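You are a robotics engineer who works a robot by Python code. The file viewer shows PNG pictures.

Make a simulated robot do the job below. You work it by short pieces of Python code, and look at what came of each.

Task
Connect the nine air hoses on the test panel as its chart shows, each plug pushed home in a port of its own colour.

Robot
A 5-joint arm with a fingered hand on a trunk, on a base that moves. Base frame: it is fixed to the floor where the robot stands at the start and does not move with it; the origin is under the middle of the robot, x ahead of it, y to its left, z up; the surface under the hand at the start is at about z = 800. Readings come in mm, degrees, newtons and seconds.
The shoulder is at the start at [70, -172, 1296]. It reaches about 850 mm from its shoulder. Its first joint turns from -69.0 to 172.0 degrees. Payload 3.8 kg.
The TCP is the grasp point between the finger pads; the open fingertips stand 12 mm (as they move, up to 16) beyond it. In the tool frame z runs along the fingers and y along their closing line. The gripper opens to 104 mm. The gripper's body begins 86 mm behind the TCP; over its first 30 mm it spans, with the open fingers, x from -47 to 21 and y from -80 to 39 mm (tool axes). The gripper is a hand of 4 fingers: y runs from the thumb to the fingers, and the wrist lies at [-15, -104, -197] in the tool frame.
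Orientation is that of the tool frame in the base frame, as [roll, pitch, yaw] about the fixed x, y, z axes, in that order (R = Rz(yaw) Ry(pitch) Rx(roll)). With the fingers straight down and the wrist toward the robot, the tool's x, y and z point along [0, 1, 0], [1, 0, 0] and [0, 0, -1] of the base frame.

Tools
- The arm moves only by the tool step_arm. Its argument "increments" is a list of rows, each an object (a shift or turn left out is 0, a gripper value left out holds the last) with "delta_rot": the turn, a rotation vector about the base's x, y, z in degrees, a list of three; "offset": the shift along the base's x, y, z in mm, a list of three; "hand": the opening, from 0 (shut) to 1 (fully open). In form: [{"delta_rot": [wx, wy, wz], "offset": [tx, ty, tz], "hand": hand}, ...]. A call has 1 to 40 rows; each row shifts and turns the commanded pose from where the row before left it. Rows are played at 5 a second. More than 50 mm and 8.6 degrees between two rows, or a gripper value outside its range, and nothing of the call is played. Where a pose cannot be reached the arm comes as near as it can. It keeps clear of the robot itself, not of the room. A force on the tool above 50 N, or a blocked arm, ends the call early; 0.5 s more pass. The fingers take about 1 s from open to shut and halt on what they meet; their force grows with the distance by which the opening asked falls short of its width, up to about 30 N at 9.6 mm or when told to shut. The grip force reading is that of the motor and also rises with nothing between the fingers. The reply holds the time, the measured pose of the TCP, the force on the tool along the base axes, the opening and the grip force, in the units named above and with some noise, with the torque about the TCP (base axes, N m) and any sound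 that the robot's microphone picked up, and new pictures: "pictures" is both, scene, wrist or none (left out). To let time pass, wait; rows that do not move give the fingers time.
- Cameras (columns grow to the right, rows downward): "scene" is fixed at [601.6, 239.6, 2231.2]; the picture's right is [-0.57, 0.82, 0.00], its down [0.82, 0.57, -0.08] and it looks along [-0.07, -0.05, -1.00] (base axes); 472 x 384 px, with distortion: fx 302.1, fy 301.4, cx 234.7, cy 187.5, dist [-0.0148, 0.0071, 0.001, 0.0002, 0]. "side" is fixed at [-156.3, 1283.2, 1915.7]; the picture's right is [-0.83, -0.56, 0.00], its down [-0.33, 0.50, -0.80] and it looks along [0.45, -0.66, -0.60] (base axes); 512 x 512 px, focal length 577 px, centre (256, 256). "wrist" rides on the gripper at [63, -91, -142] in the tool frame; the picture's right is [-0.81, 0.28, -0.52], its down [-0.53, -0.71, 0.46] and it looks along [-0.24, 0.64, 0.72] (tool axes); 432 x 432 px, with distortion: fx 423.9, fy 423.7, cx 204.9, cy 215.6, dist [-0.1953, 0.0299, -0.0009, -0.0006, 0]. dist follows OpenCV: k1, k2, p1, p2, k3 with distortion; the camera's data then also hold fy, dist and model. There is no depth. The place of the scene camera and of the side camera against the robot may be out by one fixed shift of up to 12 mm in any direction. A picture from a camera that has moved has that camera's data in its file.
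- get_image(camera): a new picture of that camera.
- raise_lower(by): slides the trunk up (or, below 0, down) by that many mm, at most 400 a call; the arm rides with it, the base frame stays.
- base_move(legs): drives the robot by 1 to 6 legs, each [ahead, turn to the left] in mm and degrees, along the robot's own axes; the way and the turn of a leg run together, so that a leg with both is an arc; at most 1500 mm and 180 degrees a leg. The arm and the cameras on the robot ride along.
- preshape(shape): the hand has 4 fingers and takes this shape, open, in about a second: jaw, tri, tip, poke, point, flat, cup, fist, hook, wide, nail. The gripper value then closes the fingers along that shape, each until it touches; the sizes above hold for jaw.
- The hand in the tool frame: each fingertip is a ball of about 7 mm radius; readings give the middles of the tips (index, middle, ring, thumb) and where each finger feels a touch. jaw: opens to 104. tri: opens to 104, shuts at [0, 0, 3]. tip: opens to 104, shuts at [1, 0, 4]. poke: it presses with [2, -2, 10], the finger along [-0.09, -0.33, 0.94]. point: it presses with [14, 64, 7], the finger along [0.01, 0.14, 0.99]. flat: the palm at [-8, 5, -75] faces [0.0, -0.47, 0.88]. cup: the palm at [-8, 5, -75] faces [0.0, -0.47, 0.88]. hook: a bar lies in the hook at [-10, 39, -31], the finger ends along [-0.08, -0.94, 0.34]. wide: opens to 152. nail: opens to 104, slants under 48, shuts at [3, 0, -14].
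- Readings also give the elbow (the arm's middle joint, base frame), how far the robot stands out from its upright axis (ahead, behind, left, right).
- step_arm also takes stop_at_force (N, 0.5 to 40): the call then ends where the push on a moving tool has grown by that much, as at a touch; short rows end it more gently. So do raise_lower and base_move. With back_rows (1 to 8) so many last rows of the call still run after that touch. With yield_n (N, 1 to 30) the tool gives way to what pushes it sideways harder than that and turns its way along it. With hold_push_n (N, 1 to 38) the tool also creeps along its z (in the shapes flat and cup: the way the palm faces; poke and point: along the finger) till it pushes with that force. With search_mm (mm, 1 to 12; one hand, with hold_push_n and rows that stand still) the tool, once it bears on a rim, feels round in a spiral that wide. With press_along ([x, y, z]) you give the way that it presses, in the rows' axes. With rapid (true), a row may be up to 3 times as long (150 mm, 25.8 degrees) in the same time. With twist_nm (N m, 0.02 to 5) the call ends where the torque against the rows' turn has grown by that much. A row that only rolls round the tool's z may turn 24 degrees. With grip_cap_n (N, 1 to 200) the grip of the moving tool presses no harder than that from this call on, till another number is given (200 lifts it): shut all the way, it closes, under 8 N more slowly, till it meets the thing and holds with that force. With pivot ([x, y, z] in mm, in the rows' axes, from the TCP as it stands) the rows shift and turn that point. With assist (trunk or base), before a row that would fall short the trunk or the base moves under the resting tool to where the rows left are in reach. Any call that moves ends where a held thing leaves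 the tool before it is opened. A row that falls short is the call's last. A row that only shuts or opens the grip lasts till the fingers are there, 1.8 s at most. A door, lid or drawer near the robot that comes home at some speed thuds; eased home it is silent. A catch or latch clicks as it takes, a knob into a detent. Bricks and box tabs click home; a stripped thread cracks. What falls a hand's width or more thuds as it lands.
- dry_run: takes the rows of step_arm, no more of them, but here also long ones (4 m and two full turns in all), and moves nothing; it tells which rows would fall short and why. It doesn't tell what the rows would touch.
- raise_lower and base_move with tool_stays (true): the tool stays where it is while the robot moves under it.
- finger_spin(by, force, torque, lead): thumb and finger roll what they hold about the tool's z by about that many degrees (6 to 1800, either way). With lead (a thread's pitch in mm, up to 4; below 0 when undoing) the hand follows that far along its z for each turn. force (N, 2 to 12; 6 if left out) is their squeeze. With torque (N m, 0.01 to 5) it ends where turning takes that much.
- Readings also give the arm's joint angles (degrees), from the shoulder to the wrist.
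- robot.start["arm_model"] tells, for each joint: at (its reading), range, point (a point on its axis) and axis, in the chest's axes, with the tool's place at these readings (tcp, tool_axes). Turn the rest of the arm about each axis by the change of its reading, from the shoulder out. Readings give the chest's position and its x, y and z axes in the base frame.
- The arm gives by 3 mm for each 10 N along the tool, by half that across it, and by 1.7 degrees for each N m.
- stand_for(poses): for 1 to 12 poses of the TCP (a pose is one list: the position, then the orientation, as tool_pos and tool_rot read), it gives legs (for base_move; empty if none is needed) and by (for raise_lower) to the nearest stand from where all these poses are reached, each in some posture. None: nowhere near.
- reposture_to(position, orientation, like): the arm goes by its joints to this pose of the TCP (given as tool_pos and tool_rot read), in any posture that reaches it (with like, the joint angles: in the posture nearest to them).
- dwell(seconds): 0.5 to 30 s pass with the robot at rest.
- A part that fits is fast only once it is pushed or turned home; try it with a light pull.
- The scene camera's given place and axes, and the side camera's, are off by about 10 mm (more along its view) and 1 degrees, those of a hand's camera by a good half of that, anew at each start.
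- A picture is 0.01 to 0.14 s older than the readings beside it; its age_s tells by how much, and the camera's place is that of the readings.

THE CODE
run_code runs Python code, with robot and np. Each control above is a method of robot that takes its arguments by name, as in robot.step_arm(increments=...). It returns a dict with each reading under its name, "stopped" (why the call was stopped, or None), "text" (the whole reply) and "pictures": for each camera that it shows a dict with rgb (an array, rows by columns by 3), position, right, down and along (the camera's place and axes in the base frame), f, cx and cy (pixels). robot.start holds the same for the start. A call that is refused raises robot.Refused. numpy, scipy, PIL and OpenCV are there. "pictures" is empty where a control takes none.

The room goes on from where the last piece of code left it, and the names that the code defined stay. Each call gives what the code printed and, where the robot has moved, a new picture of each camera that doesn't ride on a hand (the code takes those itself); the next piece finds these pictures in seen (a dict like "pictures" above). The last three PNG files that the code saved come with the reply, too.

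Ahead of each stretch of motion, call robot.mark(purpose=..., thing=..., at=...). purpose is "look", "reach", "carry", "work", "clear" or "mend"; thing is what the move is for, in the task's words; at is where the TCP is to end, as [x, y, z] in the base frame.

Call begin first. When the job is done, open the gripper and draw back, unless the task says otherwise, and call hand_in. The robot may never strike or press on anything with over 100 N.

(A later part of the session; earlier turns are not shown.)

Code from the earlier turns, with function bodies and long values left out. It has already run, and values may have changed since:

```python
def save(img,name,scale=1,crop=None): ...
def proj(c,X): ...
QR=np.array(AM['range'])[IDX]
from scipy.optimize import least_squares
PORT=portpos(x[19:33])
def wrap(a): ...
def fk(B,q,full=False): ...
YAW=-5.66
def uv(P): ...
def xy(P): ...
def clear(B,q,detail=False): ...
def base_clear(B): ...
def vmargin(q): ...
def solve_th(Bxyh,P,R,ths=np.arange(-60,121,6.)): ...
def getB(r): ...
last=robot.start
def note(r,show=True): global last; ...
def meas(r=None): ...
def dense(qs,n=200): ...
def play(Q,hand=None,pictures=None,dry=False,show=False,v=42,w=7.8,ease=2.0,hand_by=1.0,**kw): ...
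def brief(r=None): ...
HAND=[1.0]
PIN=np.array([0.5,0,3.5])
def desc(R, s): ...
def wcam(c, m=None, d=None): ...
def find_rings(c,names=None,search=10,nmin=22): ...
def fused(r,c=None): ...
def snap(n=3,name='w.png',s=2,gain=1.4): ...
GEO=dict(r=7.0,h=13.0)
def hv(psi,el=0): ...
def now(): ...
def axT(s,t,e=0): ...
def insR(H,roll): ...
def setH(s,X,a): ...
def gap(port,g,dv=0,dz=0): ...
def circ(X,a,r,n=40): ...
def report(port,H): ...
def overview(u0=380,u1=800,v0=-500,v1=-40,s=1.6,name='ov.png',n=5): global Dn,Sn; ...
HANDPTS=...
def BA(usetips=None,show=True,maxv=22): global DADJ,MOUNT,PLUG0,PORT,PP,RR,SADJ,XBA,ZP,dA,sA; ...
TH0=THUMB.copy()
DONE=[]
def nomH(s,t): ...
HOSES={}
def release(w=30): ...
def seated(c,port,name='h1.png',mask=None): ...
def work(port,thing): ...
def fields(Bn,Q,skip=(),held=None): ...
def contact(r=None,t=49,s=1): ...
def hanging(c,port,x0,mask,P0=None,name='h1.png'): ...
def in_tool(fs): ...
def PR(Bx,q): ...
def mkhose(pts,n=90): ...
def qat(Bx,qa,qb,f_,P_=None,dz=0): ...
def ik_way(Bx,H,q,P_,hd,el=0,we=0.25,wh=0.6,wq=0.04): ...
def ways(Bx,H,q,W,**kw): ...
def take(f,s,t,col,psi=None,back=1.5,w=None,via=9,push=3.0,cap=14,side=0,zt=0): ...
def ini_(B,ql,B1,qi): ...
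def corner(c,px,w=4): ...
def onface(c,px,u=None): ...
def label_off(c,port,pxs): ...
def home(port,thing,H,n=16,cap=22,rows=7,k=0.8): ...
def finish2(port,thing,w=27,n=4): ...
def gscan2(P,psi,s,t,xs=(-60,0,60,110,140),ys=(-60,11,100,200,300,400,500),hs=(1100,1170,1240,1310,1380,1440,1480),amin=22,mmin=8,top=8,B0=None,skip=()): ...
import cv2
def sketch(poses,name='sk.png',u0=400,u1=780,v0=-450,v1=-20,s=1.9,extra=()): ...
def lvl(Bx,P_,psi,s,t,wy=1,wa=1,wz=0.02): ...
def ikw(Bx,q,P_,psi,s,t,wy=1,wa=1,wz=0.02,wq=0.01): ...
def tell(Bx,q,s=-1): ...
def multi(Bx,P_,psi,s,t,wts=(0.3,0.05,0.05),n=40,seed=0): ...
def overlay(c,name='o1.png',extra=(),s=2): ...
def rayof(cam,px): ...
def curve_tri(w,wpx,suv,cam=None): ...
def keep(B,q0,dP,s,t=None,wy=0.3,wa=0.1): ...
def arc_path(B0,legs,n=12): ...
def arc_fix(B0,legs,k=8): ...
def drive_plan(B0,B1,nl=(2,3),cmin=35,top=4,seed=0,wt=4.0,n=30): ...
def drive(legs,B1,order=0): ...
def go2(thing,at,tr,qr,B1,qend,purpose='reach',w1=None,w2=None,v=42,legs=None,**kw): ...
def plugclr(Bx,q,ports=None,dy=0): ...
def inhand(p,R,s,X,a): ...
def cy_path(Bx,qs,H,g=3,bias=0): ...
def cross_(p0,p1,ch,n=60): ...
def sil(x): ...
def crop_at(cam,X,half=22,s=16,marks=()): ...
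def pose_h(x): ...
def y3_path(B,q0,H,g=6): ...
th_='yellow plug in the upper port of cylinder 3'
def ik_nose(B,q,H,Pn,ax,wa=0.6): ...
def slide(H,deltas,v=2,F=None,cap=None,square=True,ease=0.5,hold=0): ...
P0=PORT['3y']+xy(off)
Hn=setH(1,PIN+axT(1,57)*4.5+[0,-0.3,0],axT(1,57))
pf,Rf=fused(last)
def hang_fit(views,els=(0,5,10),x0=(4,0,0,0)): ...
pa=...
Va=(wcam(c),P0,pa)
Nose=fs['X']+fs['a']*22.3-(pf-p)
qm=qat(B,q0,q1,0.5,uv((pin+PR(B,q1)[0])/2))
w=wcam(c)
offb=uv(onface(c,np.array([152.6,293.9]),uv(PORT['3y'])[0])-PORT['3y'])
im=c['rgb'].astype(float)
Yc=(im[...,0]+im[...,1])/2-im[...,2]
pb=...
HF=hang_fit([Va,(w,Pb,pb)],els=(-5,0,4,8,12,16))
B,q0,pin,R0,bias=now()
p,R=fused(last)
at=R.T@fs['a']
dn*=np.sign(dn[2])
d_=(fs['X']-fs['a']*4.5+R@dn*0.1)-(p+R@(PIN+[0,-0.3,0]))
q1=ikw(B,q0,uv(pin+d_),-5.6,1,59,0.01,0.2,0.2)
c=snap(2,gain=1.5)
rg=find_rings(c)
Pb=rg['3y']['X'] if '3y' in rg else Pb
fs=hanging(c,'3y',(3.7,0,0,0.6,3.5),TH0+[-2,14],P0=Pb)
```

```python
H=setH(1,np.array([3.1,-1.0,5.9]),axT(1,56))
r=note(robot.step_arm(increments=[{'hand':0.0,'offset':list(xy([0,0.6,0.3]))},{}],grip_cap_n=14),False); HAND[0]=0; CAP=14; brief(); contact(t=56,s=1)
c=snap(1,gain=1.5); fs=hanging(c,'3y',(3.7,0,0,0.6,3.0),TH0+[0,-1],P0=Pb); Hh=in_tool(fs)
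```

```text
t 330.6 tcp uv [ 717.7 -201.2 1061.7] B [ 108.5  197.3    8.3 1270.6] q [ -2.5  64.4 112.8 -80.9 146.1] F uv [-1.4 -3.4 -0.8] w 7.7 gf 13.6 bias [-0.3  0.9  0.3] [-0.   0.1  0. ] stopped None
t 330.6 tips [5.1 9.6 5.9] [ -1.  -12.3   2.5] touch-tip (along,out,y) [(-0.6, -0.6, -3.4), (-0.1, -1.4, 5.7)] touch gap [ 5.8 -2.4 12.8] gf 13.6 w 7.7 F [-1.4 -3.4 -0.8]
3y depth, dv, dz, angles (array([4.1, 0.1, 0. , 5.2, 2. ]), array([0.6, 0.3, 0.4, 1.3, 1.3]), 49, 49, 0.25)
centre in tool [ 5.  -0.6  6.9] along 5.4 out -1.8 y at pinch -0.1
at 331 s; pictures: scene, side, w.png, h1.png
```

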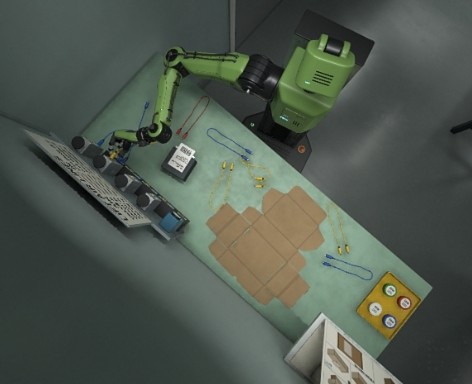

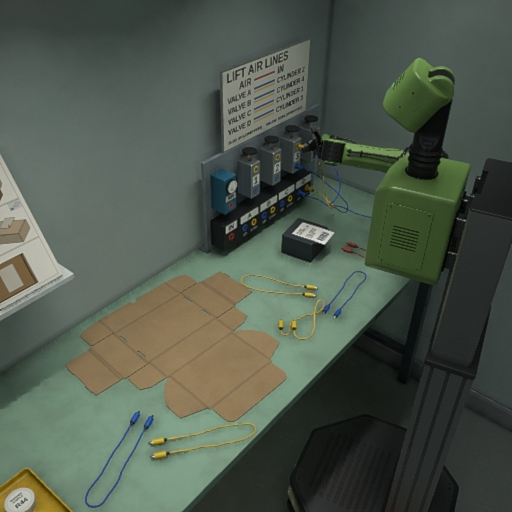

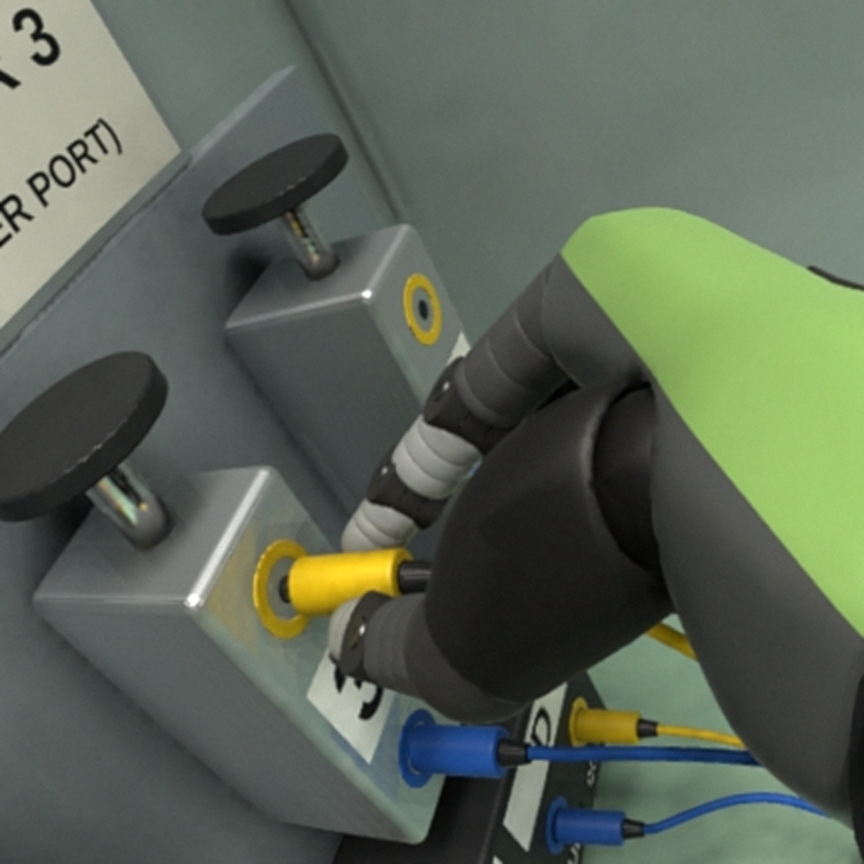

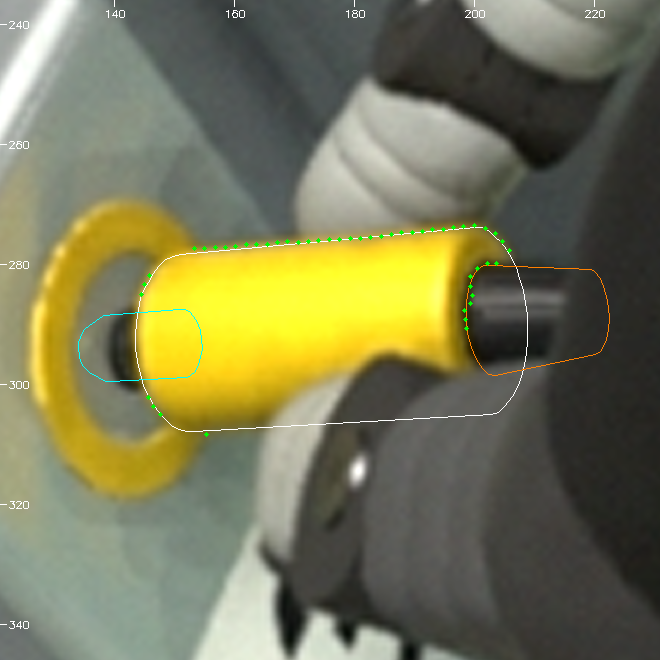

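```python
r=note(robot.step_arm(increments=[{'hand':19/104}],grip_cap_n=200),False); HAND[0]=19/104; brief(); print(np.array(r['fingertips'])[[0,3]])
B,q0,pin,R0,bias=now(); q1=ikw(B,q0,uv(pin+xy([0.8,0.2,0.9])),-8,1,58,0.01,0.2,0.2); r=play(dense([q0,q1],10),v=5,ease=0.5); brief(); c=snap(3,gain=1.5); rg=find_rings(c); Pb=rg['3y']['X'] if '3y' in rg else Pb; print(uv(Pb-PORT['3y']).round(1),rg['3y']['rad'])
fs=hanging(c,'3y',(3.7,0,0,0.6,3.5),TH0+[-2,12],P0=Pb); H=in_tool(fs); print(H['t'],H['e'],np.array(last['fingertips'])[[0,3]])
```

```text
t 332.2 tcp uv [ 719.  -201.5 1062.6] B [ 107.8  197.8    8.3 1271.3] q [ -2.5  64.5 112.8 -80.7 146. ] F uv [-0.1 -0.5  0.8] w 18.9 gf 0.1 bias [ 0.9 -0.4 -0.3] [ 0.1 -0.1 -0. ] stopped None
[[ -0.4  17.2   3.9]
 [  0.1 -17.2   3.4]]
t 333.1 tcp uv [ 719.  -200.2 1063.5] B [ 107.8  197.8    8.3 1271.3] q [  1.1  61.5 112.3 -84.  143.3] F uv [ 0.2  0.6 -0.2] w 18.6 gf 0.1 bias [-0.5  0.1 -0.5] [ 0.1 -0.   0. ] stopped None
[-0.  -0.7  0.4] 11.730005294014665
3y depth, dv, dz, angles (array([ 3.2,  0.1, -0. ,  1.3,  3.5]), array([0.5, 0.3, 0.3, 0.9, 0.9]), 58, 58, 0.18)
centre in tool [ 1.6 -0.3  6.3] along 3.0 out 0.7 y at pinch -0.2
54.65187584411199 -3.482068250067097 [[ -0.4  17.2   3.9]
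 [  0.1 -17.2   3.4]]
at 333 s; pictures: scene, side, w.png, h1.png
```

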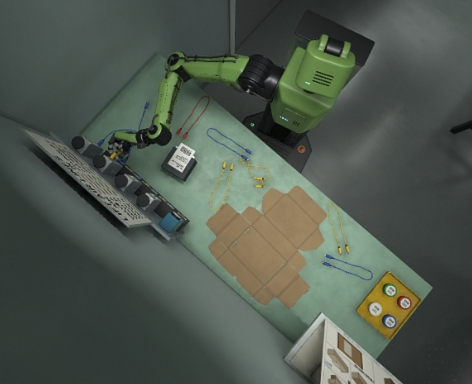

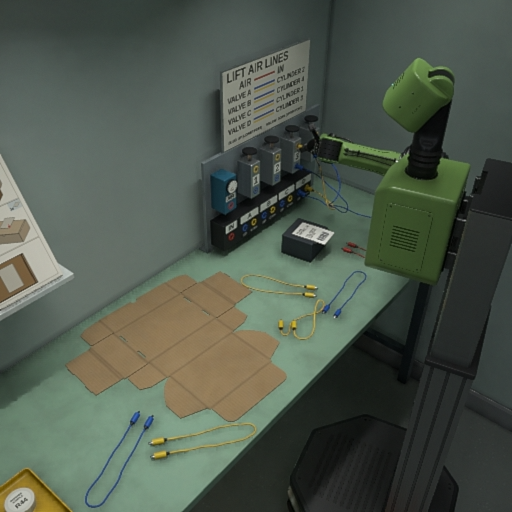

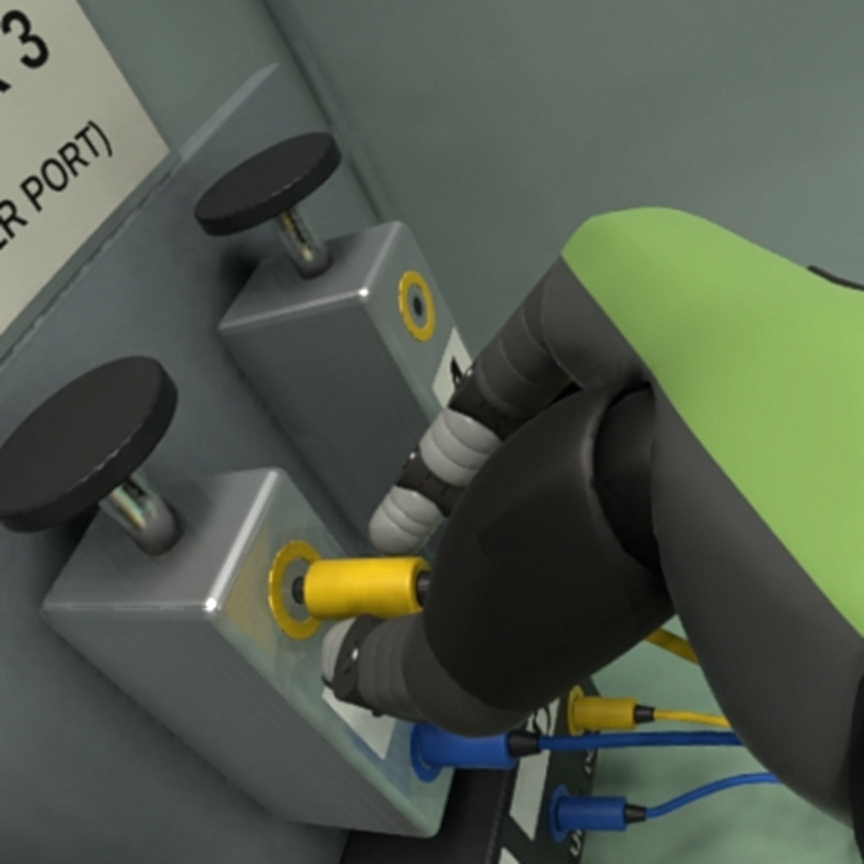

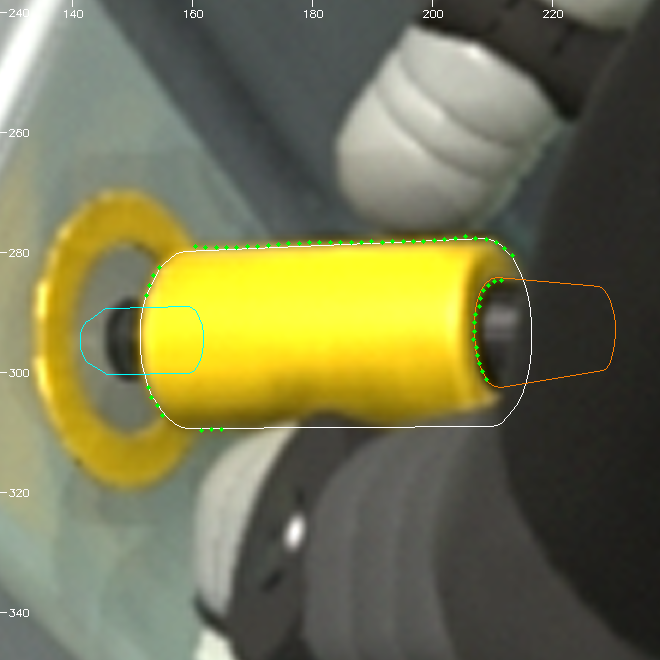

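```python
def seatnow(H,r=None):
    r=r or last; ft=np.array(r['fingertips']); tc=r.get('touch'); a=axT(H['s'],H['t']); dn=np.cross(a,[0,1,0]); dn*=np.sign(dn[2])
    if not(tc and tc[0] and tc[3]): return None
    return float(np.mean([(np.array(tc[i])-ft[i])@dn for i in (0,3)])),float((ft[0]-ft[3])@a)
r=note(robot.step_arm(increments=[{'hand':0.0}],grip_cap_n=16),False); HAND[0]=0; CAP=16; brief(); contact(t=55,s=1); so=seatnow(H); print(so)
if so and abs(so[1])<3 and abs(so[0])<1.1:
    work('3y',th_); r=slide(H,[(2,0.5,1.0),(13,0.7,1.3)],v=2.4,F=19,cap=24,square=False); report('3y',H); print(r['stopped'])
c=snap(1,gain=1.5); fs=hanging(c,'3y',(6,0,0,0,1),TH0+[0,-1],P0=Pb)
```

```text
t 334.1 tcp uv [ 719.2 -200.3 1063.4] B [ 108.   197.7    8.3 1271.3] q [  1.   61.6 112.3 -83.9 143.4] F uv [-0.6 -0.3  0.2] w 8.8 gf 15.6 bias [-0.5  0.1 -0.7] [-0.  0. -0.] stopped None
t 334.1 tips [0.8 9.8 4.6] [  0.7 -11.6   3. ] touch-tip (along,out,y) [(-0.9, -0.4, -3.8), (-0.6, 0.5, 4.5)] touch gap [ 1.1 -0.1 13.1] gf 15.6 w 8.8 F [-0.6 -0.3  0.2]
(0.08962736945714891, 1.362897403813234)
t 335.8 tcp uv [ 727.3 -200.2 1065.5] B [ 105.3  197.6    8.3 1271. ] q [  4.2  59.1 110.3 -83.7 140.7] F uv [-15.9  -1.9   0.8] w 7.3 gf 24.0 bias [ 1.  -0.2  1.8] [ 0.1 -0.2  0.1] stopped None
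   heard snap
t 335.8 tips [ 1.1 10.9  5.2] [ -1.8 -11.1   1.6] touch-tip (along,out,y) [(-1.9, 0.5, -3.5), (1.9, 1.0, 5.1)] touch gap [ 0.8 -0.8 13.4] gf 24.0 w 7.3 F [-15.9  -1.9   0.8]
nose-port uv [11.  -0.8  1.6] axis off deg [1.  3.6]
None
3y depth, dv, dz, angles (array([ 1.6, -0. ,  0. ,  0.4, -0.5]), array([ 1.9,  0.4,  0.4,  7.8, 10. ]), 23, 23, 0.38)
at 336 s; pictures: scene, side, w.png, h1.png
```

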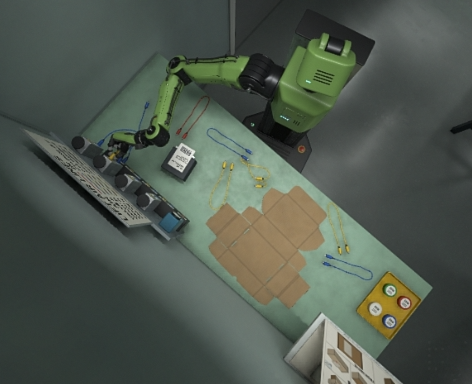

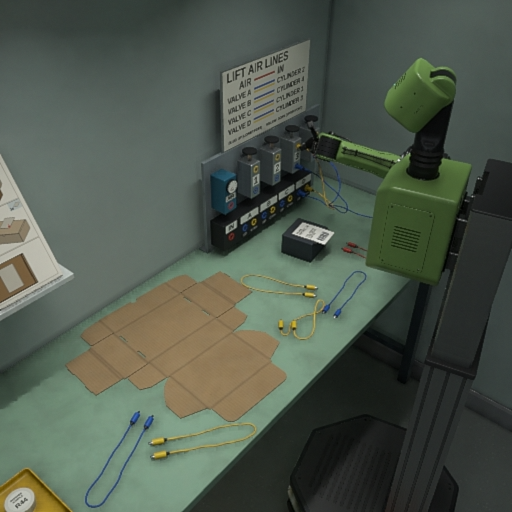

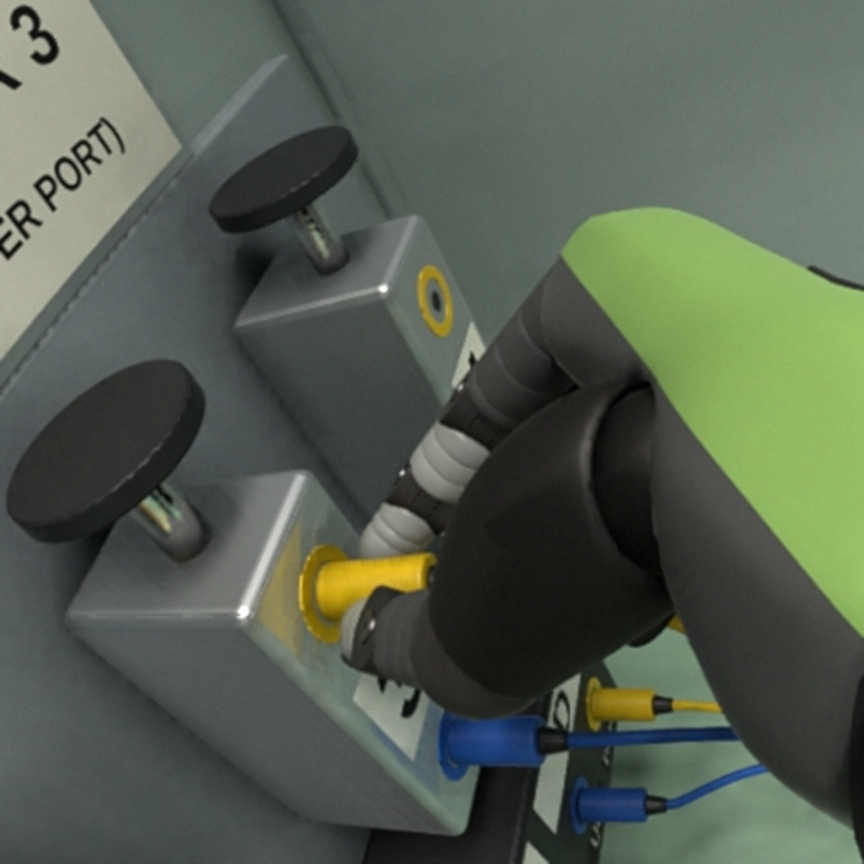

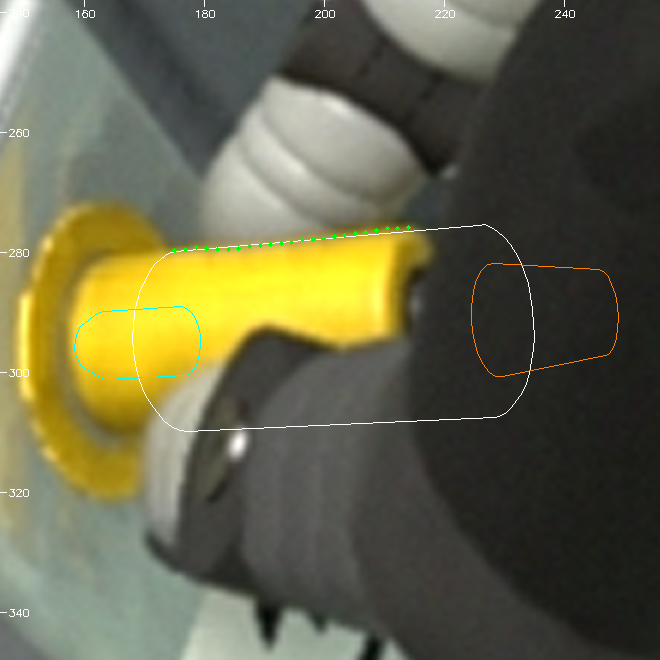

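```python
def finish3(port,thing,H,w=27,k=1.55,Fp=4.0):
    Fu=uv(last['ft_force'])[0]; r=slide(H,[(-(Fp-Fu)/k,0,0)],v=4,square=False); Fu=uv(r['ft_force'])[0]
    if Fu<2.2: r=slide(H,[(-(Fp-Fu)/k,0,0)],v=2,square=False); Fu=uv(r['ft_force'])[0]
    print('pull',round(Fu,1))
    if Fu<1.8: print('PULL TOO LIGHT'); snap(3,gain=1.5); return False
    robot.mark(purpose='clear',thing=thing,at=[float(v) for v in (meas()[0]-meas()[1][:,2]*42).round(0)]); release(w); c=snap(4,gain=1.5)
    try: seated(c,port,mask=TH0+[-6,22])
    except Exception as e: print('seat fit failed',e)
    DONE.append(port); return True
finish3('3y',th_,H); overview(380,800,-500,-40,1.8)
```

```text
t 337.1 tcp uv [ 725.3 -198.8 1063.8] B [ 110.9  198.2    8.4 1271.7] q [  1.7  61.3 112.2 -84.2 142.9] F uv [ 7.6  0.1 -1.7] w 6.9 gf 24.1 bias [ 0.8 -0.4 -3.1] [0.  0.2 0.1] stopped None
   heard None
t 337.1 tips [ 0.9 10.   4.1] [  3. -12.   3.] touch-tip (along,out,y) [(-0.6, -0.2, -4.0), (0.1, 1.1, 5.3)] touch gap [-1.   1.  12.7] gf 24.1 w 6.9 F [ 7.6  0.1 -1.7]
pull 7.6
3y depth, dv, dz, angles (array([ 8.9,  0.3, -0.1, -2. , -0.2]), array([0.4, 0.3, 0.4, 1.1, 1.2]), 65, 65)
at 340 s; pictures: scene, side, w.png, h1.png, ov.png
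```

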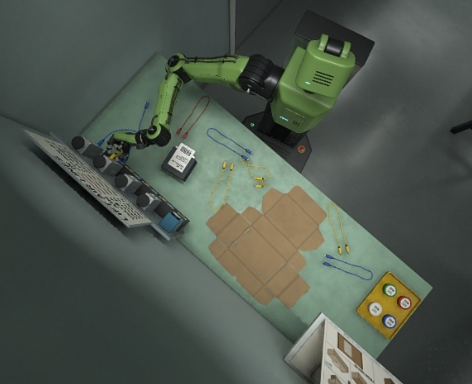

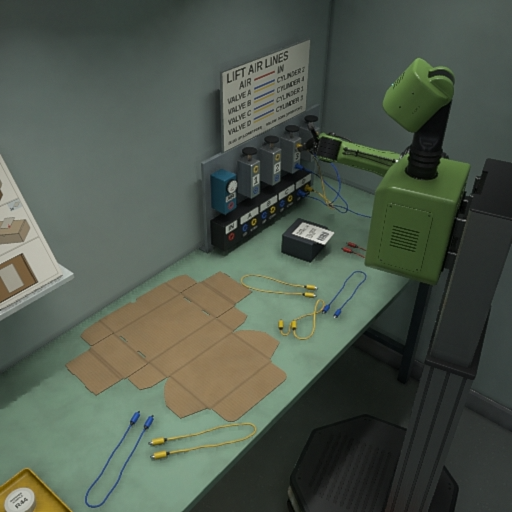

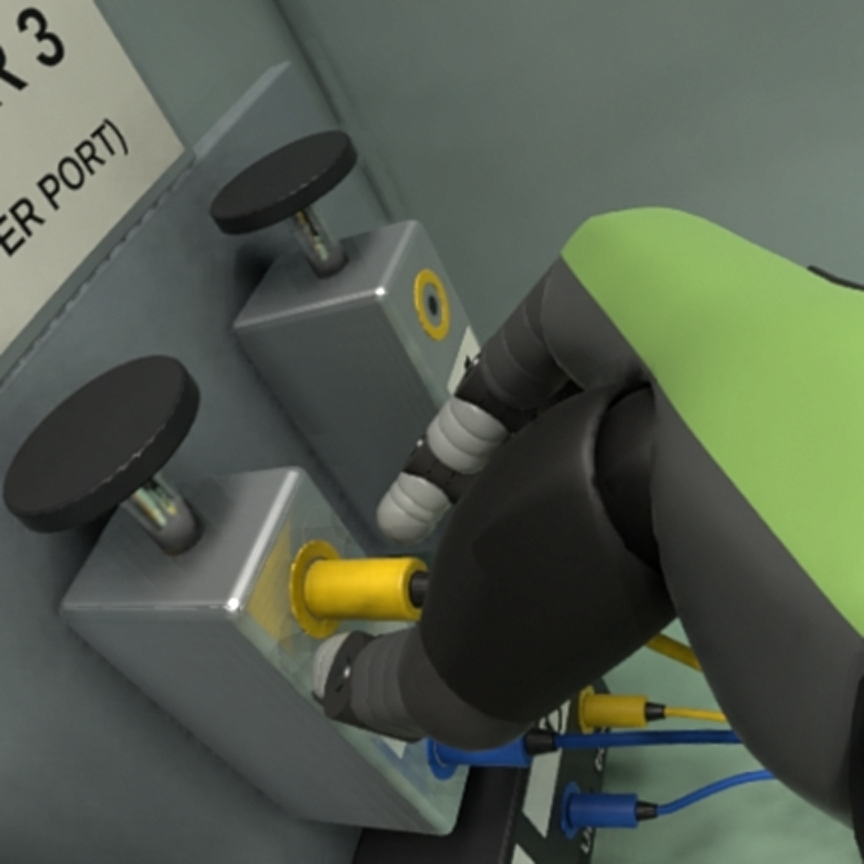

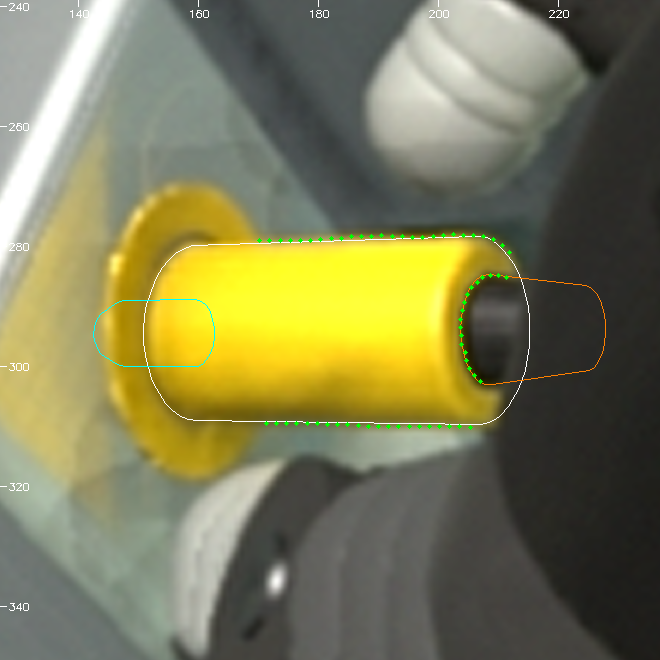

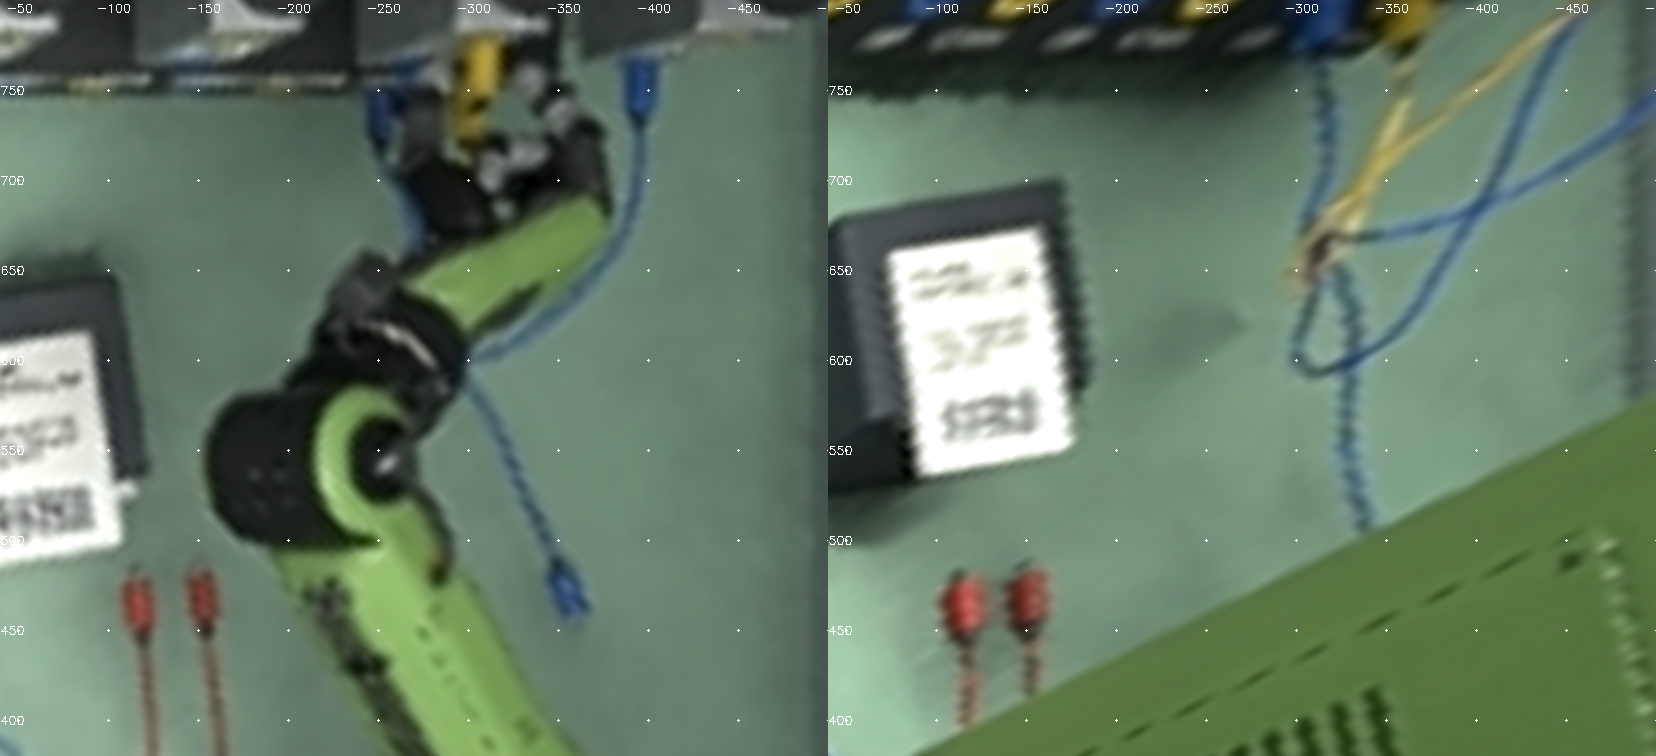

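```python
Hn=nomH(-1,56)
GRID=np.array([[x_,y_,h_] for x_ in (-40,20,80,125) for y_ in (-60,12,100,200,300,400,500,600) for h_ in (1100,1170,1240,1310,1380,1445,1490)],float)
def port_scan(port,H,rolls=np.arange(-110,111,10),grid=GRID,amin=22,mmin=10,show=True):
    out={}
    for ro in rolls:
        R=insR(H,ro); Pn=gap(port,-6)-R@(H['X']+H['a']*22.3)+R@PIN
        Bs,Qs=solve_th(grid,Pn,R)
        if not len(Bs): continue
        F=fields(Bs,Qs); m=vmargin(Qs); bc=base_clear(Bs); ok=(F[1]>amin)&(m>mmin)&(bc>28)
        if ok.any():
            i=np.where(ok)[0][0]; cl={k:v for k,v in clear(Bs[i],Qs[i],True).items() if v<25 and 'manifold' not in k and 'cyl' not in k}
            out[ro]=(Bs[ok],Qs[ok]); b=Bs[ok]
            if show: print(f'  {port} roll {ro}: n={ok.sum()} y {b[:,1].min():.0f}..{b[:,1].max():.0f} th {b[:,2].min():.0f}..{b[:,2].max():.0f} h {b[:,3].min():.0f}..{b[:,3].max():.0f} arm {F[1][ok].max():.0f} hose {F[2][i]:.0f}',cl)
    return out
HOSES['3b']=mkhose([[717,-199,987],[670,-197,986],[620,-195,980],[570,-195,962],[535,-198,935],[522,-205,903],[545,-215,876],[590,-225,868],[650,-226,868],[717,-226,870]],120)
PS={}
for port in ('Bb','By','Cb','Cy'): PS[port]=port_scan(port,Hn)
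```

```text
Bb roll -110: n=50 y -60..600 th -2..91 h 1100..1380 arm 56 hose 85 {'table_hand': 8, 'printer_hand': -18}
  Bb roll -100: n=70 y -60..600 th -4..88 h 1100..1380 arm 61 hose 85 {'table_hand': 19, 'printer_hand': -19}
  Bb roll -90: n=85 y -60..600 th -14..88 h 1100..1445 arm 68 hose 74 {'printer_hand': -19}
  Bb roll -80: n=89 y -60..500 th -13..82 h 1100..1445 arm 77 hose 76 {'printer_hand': -14}
  Bb roll -70: n=93 y -60..500 th -30..88 h 1100..1490 arm 86 hose 85 {'printer_hand': -6}
  Bb roll -60: n=92 y -60..500 th -28..93 h 1100..1490 arm 96 hose 85 {'printer_hand': -6}
  Bb roll -50: n=85 y -60..500 th -20..87 h 1100..1490 arm 103 hose 85 {'printer_hand': -5}
  Bb roll -40: n=73 y -60..400 th 3..79 h 1100..1490 arm 105 hose 85 {'table_arm': 21, 'printer_hand': -1}
  Bb roll -30: n=61 y -60..400 th 1..70 h 1100..1490 arm 103 hose 83 {'printer_hand': 5}
  Bb roll -20: n=55 y -60..400 th 24..65 h 1240..1490 arm 95 hose 71 {'printer_hand': 12}
  Bb roll -10: n=56 y -60..400 th 24..65 h 1240..1490 arm 85 hose 44 {'printer_hand': 16}
  Bb roll 0: n=51 y -60..400 th 24..62 h 1240..1490 arm 75 hose 17 {'printer_hand': 17}
  Bb roll 10: n=50 y -60..400 th 18..53 h 1170..1490 arm 66 hose -8 {'printer_hand': 14}
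  Bb roll 20: n=53 y -60..400 th 18..52 h 1170..1490 arm 59 hose -22 {'printer_hand': 14}
  Bb roll 30: n=47 y -60..300 th 18..45 h 1100..1445 arm 53 hose -22 {'printer_hand': 8}
  Bb roll 40: n=57 y -60..300 th 13..44 h 1100..1445 arm 47 hose -28 {'table_hand': 13, 'printer_hand': 0}
  By roll -100: n=66 y -60..600 th -11..84 h 1100..1380 arm 34 hose 70 {'table_hand': 19, 'printer_hand': -18}
  By roll -90: n=77 y -60..600 th -6..86 h 1100..1445 arm 50 hose 68 {'printer_hand': -18}
  By roll -80: n=89 y -60..500 th -21..80 h 1100..1445 arm 68 hose 68 {'printer_hand': -14}
  By roll -70: n=93 y -60..500 th -35..90 h 1100..1490 arm 84 hose 73 {'printer_hand': -6}
  By roll -60: n=83 y -60..400 th -31..96 h 1100..1490 arm 96 hose 78 {'printer_hand': -6}
  By roll -50: n=77 y -60..400 th -14..89 h 1100..1490 arm 103 hose 62 {'printer_hand': -5}
  By roll -40: n=67 y -60..400 th -8..74 h 1100..1490 arm 105 hose 49 {'printer_hand': -1}
  By roll -30: n=51 y -60..400 th 23..67 h 1310..1490 arm 103 hose 39 {'printer_hand': 5}
  By roll -20: n=50 y -60..300 th 24..64 h 1310..1490 arm 101 hose 32 {'printer_hand': 11}
  By roll -10: n=47 y -60..300 th 23..61 h 1240..1490 arm 99 hose 6 {'printer_hand': 17}
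  By roll 0: n=48 y -60..400 th 18..57 h 1170..1490 arm 97 hose -20 {'printer_hand': 21}
  By roll 10: n=44 y -60..300 th 20..53 h 1240..1490 arm 96 hose -44 {'printer_hand': 24}
  By roll 20: n=42 y -60..300 th 18..51 h 1170..1445 arm 96 hose -32 {}
  By roll 30: n=44 y -60..300 th 16..44 h 1170..1445 arm 74 hose -10 {'printer_hand': 22}
  By roll 40: n=49 y -60..300 th 11..43 h 1100..1445 arm 47 hose -23 {'table_hand': 13, 'printer_hand': 21}
  Cb roll -100: n=53 y -60..500 th -6..80 h 1100..1380 arm 26 hose 54 {'table_hand': 19, 'printer_hand': -18, 'printer_arm': 24}
  Cb roll -90: n=75 y -60..500 th -16..89 h 1100..1445 arm 49 hose 55 {'printer_hand': -19}
  Cb roll -80: n=79 y -60..500 th -14..82 h 1100..1445 arm 68 hose 44 {'printer_hand': -14, 'label_arm': 21}
  Cb roll -70: n=79 y -60..400 th -31..75 h 1100..1445 arm 84 hose 40 {'printer_hand': -6}
  Cb roll -60: n=76 y -60..400 th -28..73 h 1100..1490 arm 96 hose 24 {'printer_hand': -6}
  Cb roll -50: n=78 y -60..400 th -20..79 h 1100..1490 arm 103 hose 9 {'printer_hand': -5}
  Cb roll -40: n=60 y -60..300 th -5..70 h 1100..1490 arm 110 hose -2 {'printer_hand': -1}
  Cb roll -30: n=42 y -60..300 th 24..65 h 1240..1490 arm 117 hose -1 {'printer_hand': 5}
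  Cb roll -20: n=40 y -60..300 th 26..62 h 1240..1490 arm 122 hose 2 {'printer_hand': 11}
  Cb roll -10: n=44 y -60..300 th 23..55 h 1240..1490 arm 122 hose -12 {'printer_hand': 18}
  Cb roll 0: n=40 y -60..300 th 22..53 h 1170..1490 arm 123 hose -19 {}
  Cb roll 10: n=36 y -60..200 th 23..51 h 1170..1490 arm 123 hose -10 {}
  Cb roll 20: n=37 y -60..300 th 17..44 h 1100..1445 arm 100 hose -19 {}
  Cb roll 30: n=31 y -60..200 th 17..42 h 1170..1445 arm 74 hose -2 {}
  Cb roll 40: n=37 y -60..300 th 12..43 h 1100..1380 arm 47 hose -8 {'table_hand': 13}
  Cy roll -100: n=50 y -60..500 th -0..78 h 1100..1380 arm 26 hose 40 {'table_hand': 19, 'printer_hand': 1, 'printer_arm': 24}
  Cy roll -90: n=68 y -60..400 th -7..86 h 1100..1445 arm 49 hose 19 {'printer_hand': 4}
  Cy roll -80: n=79 y -60..400 th -22..80 h 1100..1445 arm 68 hose 11 {'printer_hand': 6}
  Cy roll -70: n=72 y -60..400 th -19..64 h 1100..1490 arm 84 hose -5 {'printer_hand': 15}
  Cy roll -60: n=70 y -60..400 th -32..75 h 1100..1490 arm 99 hose -21 {'printer_hand': 20}
  Cy roll -50: n=67 y -60..400 th -18..74 h 1100..1490 arm 114 hose -7 {'table_arm': 24}
  Cy roll -40: n=38 y -60..300 th -9..67 h 1170..1490 arm 123 hose -9 {}
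  Cy roll -30: n=37 y -60..300 th 28..63 h 1240..1490 arm 122 hose -23 {}
  Cy roll -20: n=37 y -60..300 th 22..63 h 1240..1490 arm 123 hose -35 {}
  Cy roll -10: n=38 y -60..300 th 22..54 h 1240..1490 arm 125 hose -17 {}
  Cy roll 0: n=32 y -60..300 th 18..51 h 1170..1490 arm 123 hose 2 {}
  Cy roll 10: n=29 y -60..200 th 18..53 h 1170..1445 arm 122 hose 10 {}
  Cy roll 20: n=27 y -60..200 th 16..44 h 1170..1445 arm 100 hose -6 {}
  Cy roll 30: n=31 y -60..200 th 12..43 h 1100..1445 arm 74 hose -19 {}
  Cy roll 40: n=29 y -60..200 th 12..39 h 1100..1380 arm 47 hose -24 {'table_hand': 13}
at 340 s; pictures: none, as the robot has not moved
```

```python
HB=np.vstack([HANDPTS,[[-15,-104,-197,38],[-15,-82,-168,36],[2,22,-12,8],[-1,-18,-12,8]]])
def root_clr(port,H,ro,L=90):
    R=insR(H,ro); p=gap(port,-8)-R@(H['X']+H['a']*22.3); X=p+HB[:,:3]@R.T; out={}; gs=np.arange(2,L,3.); rad=np.where(gs<27,6.8,np.where(gs<34,3.5,2))
    for k in PORT:
        if k==port: continue
        pts=np.array([gap(k,g) for g in gs]); d=(np.linalg.norm(X[:,None]-pts[None],axis=2)-HB[:,3:4]-rad).min()
        if d<12: out[k]=int(round(d))
    return out
for port in ('Cy','Cb','By','Bb','Ay','Ab','IN','1b','2b','AIR','1y','2y','4y'):
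    print(port,{ro:root_clr(port,Hn,ro) for ro in (-90,-70,-55,-40,-25,-10,5)})
```

```text
Cy {-90: {'By': -3, 'Cb': -3}, -70: {'By': 3, '2b': 11, 'Cb': -10}, -55: {'Cb': -10}, -40: {'Cb': -9}, -25: {'Cb': -1, '3b': 1}, -10: {'Cb': 9, '3b': -2}, 5: {'Cb': 12}}
Cb {-90: {'Bb': -3, 'By': -1}, -70: {'Bb': 3, 'By': -9}, -55: {'By': -8, '2b': 2}, -40: {'By': -2, '2b': 0}, -25: {'By': 3}, -10: {'3b': 12}, 5: {'3b': 9}}
By {-90: {'Ay': -3, 'Bb': -3}, -70: {'Ay': 3, 'Bb': -10}, -55: {'Bb': -10}, -40: {'Bb': -9, '2b': 10}, -25: {'Bb': -1, '2b': 0}, -10: {'Bb': 9, '2b': 1}, 5: {'Bb': 12}}
Bb {-90: {'Ab': -3, 'Ay': -1}, -70: {'Ab': 3, 'Ay': -9}, -55: {'Ay': -8, '1b': 2}, -40: {'Ay': -2, '1b': 7}, -25: {'Ay': 3}, -10: {'2b': 6}, 5: {'2b': 9}}
Ay {-90: {'IN': 10, 'Ab': -3}, -70: {'Ab': -10}, -55: {'Ab': -10}, -40: {'Ab': -9, '1b': 5}, -25: {'Ab': -1, '1b': -3}, -10: {'Ab': 9, '1b': 8}, 5: {'Ab': 12}}
Ab {-90: {'IN': 0}, -70: {'IN': -5, 'AIR': 9}, -55: {'IN': -3, 'AIR': 9}, -40: {'IN': 11}, -25: {}, -10: {'1b': 3}, 5: {'1b': 7}}
IN {-90: {}, -70: {}, -55: {}, -40: {'AIR': 2}, -25: {'AIR': -5}, -10: {}, 5: {}}
1b {-90: {}, -70: {}, -55: {'1y': 1}, -40: {'1y': -8}, -25: {'1y': 2}, -10: {'1y': -1}, 5: {'1y': -6}}
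2b {-90: {'1b': 7, '1y': 6}, -70: {}, -55: {'2y': 1}, -40: {'2y': -8}, -25: {'2y': 2}, -10: {'2y': -1}, 5: {'2y': -6}}
AIR {-90: {}, -70: {}, -55: {}, -40: {}, -25: {}, -10: {}, 5: {}}
1y {-90: {}, -70: {}, -55: {}, -40: {}, -25: {}, -10: {}, 5: {}}
2y {-90: {'1y': 7}, -70: {}, -55: {}, -40: {}, -25: {}, -10: {}, 5: {}}
4y {-90: {'3y': 7}, -70: {}, -55: {}, -40: {}, -25: {}, -10: {}, 5: {}}
at 340 s; pictures: none, as the robot has not moved
```

```python
HOSES['y1']=mkhose([[717,-272,870],[670,-270,865],[625,-258,852],[595,-235,850],[585,-212,870],[592,-200,920],[615,-197,990],[660,-198,1045],[717,-199,1063]],120)
HOSES['b2']=mkhose([[717,-309,987],[690,-308,982],[655,-298,960],[620,-275,915],[605,-255,875],[610,-262,845],[590,-288,825],[540,-322,806],[490,-345,805]],120)
Pt=xy([470,-355,ZP]); Pt2=xy([385,-398,ZP]); B0=getB(last)
G=gscan2(Pt2,-159,-1,56,xs=(0,60,108,140),ys=(-60,12,100,198,300),hs=(1170,1271,1330,1380,1445,1490),top=14)
def fam(Bx,P_,psi,tmax=50,n=14,yaw=14,seed=0):
    rg_=np.random.default_rng(seed); out=[]
    for s_ in (1,-1):
        for ps_ in (psi,psi+180):
            for i in range(n):
                q=ikw(Bx,QR[:,0]+10+rg_.random(5)*(QR[:,1]-QR[:,0]-20),P_,ps_,s_,25,0.3,0.02,0.15,wq=0.0005); p,R=PR(Bx,q); d=desc(R,s_)
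                if np.linalg.norm(p-xy(P_))<1 and R[2,2]<-0.5 and abs(d[2])<3 and abs(wrap(d[0]-ps_))<yaw and -3<d[1]<tmax and not any(np.abs(q-o[1]).max()<4 for o in out): out.append((s_,q,ps_))
    return out
for Bx in [B0]+[g[0] for g in G[:4]]:
    print(Bx.round(0))
    for s_,q,ps_ in fam(Bx,(470,-355,809),-161,n=8): print('   s',s_,tell(Bx,q,s_))
```

```text
s -1 t 56 psi -159: 77 solutions, 40 good
   [ 108.  198.    7. 1271.] [-16.  52.  75. -96.  54.] {'table_hand': 9} arm 80 hose 6 m 19 base 154
   [  60.  198.   12. 1271.] [-11.  52.  67. -94.  52.] {'table_hand': 9} arm 80 hose 6 m 21 base 191
   [ 108.  198.   14. 1330.] [-18.  48.  60. -85.  59.] {'table_hand': 9} arm 80 hose 6 m 30 base 137
   [ 140.  198.    5. 1271.] [-20.  53.  80. -97.  55.] {'table_hand': 9} arm 80 hose 6 m 18 base 129
   [ 140.  198.   12. 1330.] [-22.  48.  65. -86.  61.] {'table_hand': 9} arm 80 hose 6 m 29 base 111
   [ 108.  300.   10. 1271.] [ -6.  55.  45. -74.  46.] {'table_hand': 9} arm 80 hose 6 m 41 base 159
   [ 140.  300.    6. 1271.] [-10.  55.  52. -76.  47.] {'table_hand': 9} arm 80 hose 6 m 39 base 136
   [  60.  198.   18. 1330.] [-11.  48.  49. -82.  57.] {'table_hand': 9} arm 80 hose 6 m 33 base 174
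   [ 108.  198.   22. 1380.] [-15.  44.  38. -70.  64.] {'table_hand': 9} arm 80 hose 6 m 36 base 117
   [ 140.  198.   20. 1380.] [-20.  44.  46. -73.  66.] {'table_hand': 9} arm 80 hose 6 m 42 base 91
   [   0.  198.   18. 1271.] [ -4.  52.  53. -89.  50.] {'table_hand': 9} arm 80 hose 6 m 26 base 236
   [  60.  300.   17. 1271.] [  1.  56.  26. -65.  45.] {'table_hand': 9} arm 80 hose 6 m 24 base 187
   [  60.  300.    5. 1170.] [  2.  60.  59. -89.  35.] {'table_hand': 8} arm 80 hose 6 m 26 base 170
   [ 108.  300.   -0. 1170.] [ -1.  60.  68. -91.  36.] {'table_hand': 8} arm 80 hose 6 m 24 base 170
[ 109.  199.    8. 1271.]
   s -1 [ 470. -355.  809.] q [ -4.  50.  73. -97.  54.] hd/t/roll [-161.    45.     0.1] {'table_hand': 18} [1, 96, -37]
[ 108.  198.    7. 1271.]
   s -1 [ 470. -355.  809.] q [ -3.  49.  74. -97.  54.] hd/t/roll [-161.    43.4    0.1] {'table_hand': 18} [1, 100, -32]
[  60.  198.   12. 1271.]
   s -1 [ 470. -355.  809.] q [  2.  50.  65. -94.  53.] hd/t/roll [-161.    42.8    0.1] {'table_hand': 19} [1, 101, -30]
[ 108.  198.   14. 1330.]
   s -1 [ 470. -355.  809.] q [ -6.  47.  59. -87.  59.] hd/t/roll [-161.    46.     0.1] {'table_hand': 17} [1, 94, -41]
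[ 140.  198.    5. 1271.]
   s -1 [ 470. -355.  809.] q [ -7.  49.  80. -98.  55.] hd/t/roll [-161.    43.8    0.1] {'table_hand': 18} [1, 99, -33]
at 340 s; pictures: none, as the robot has not moved
```

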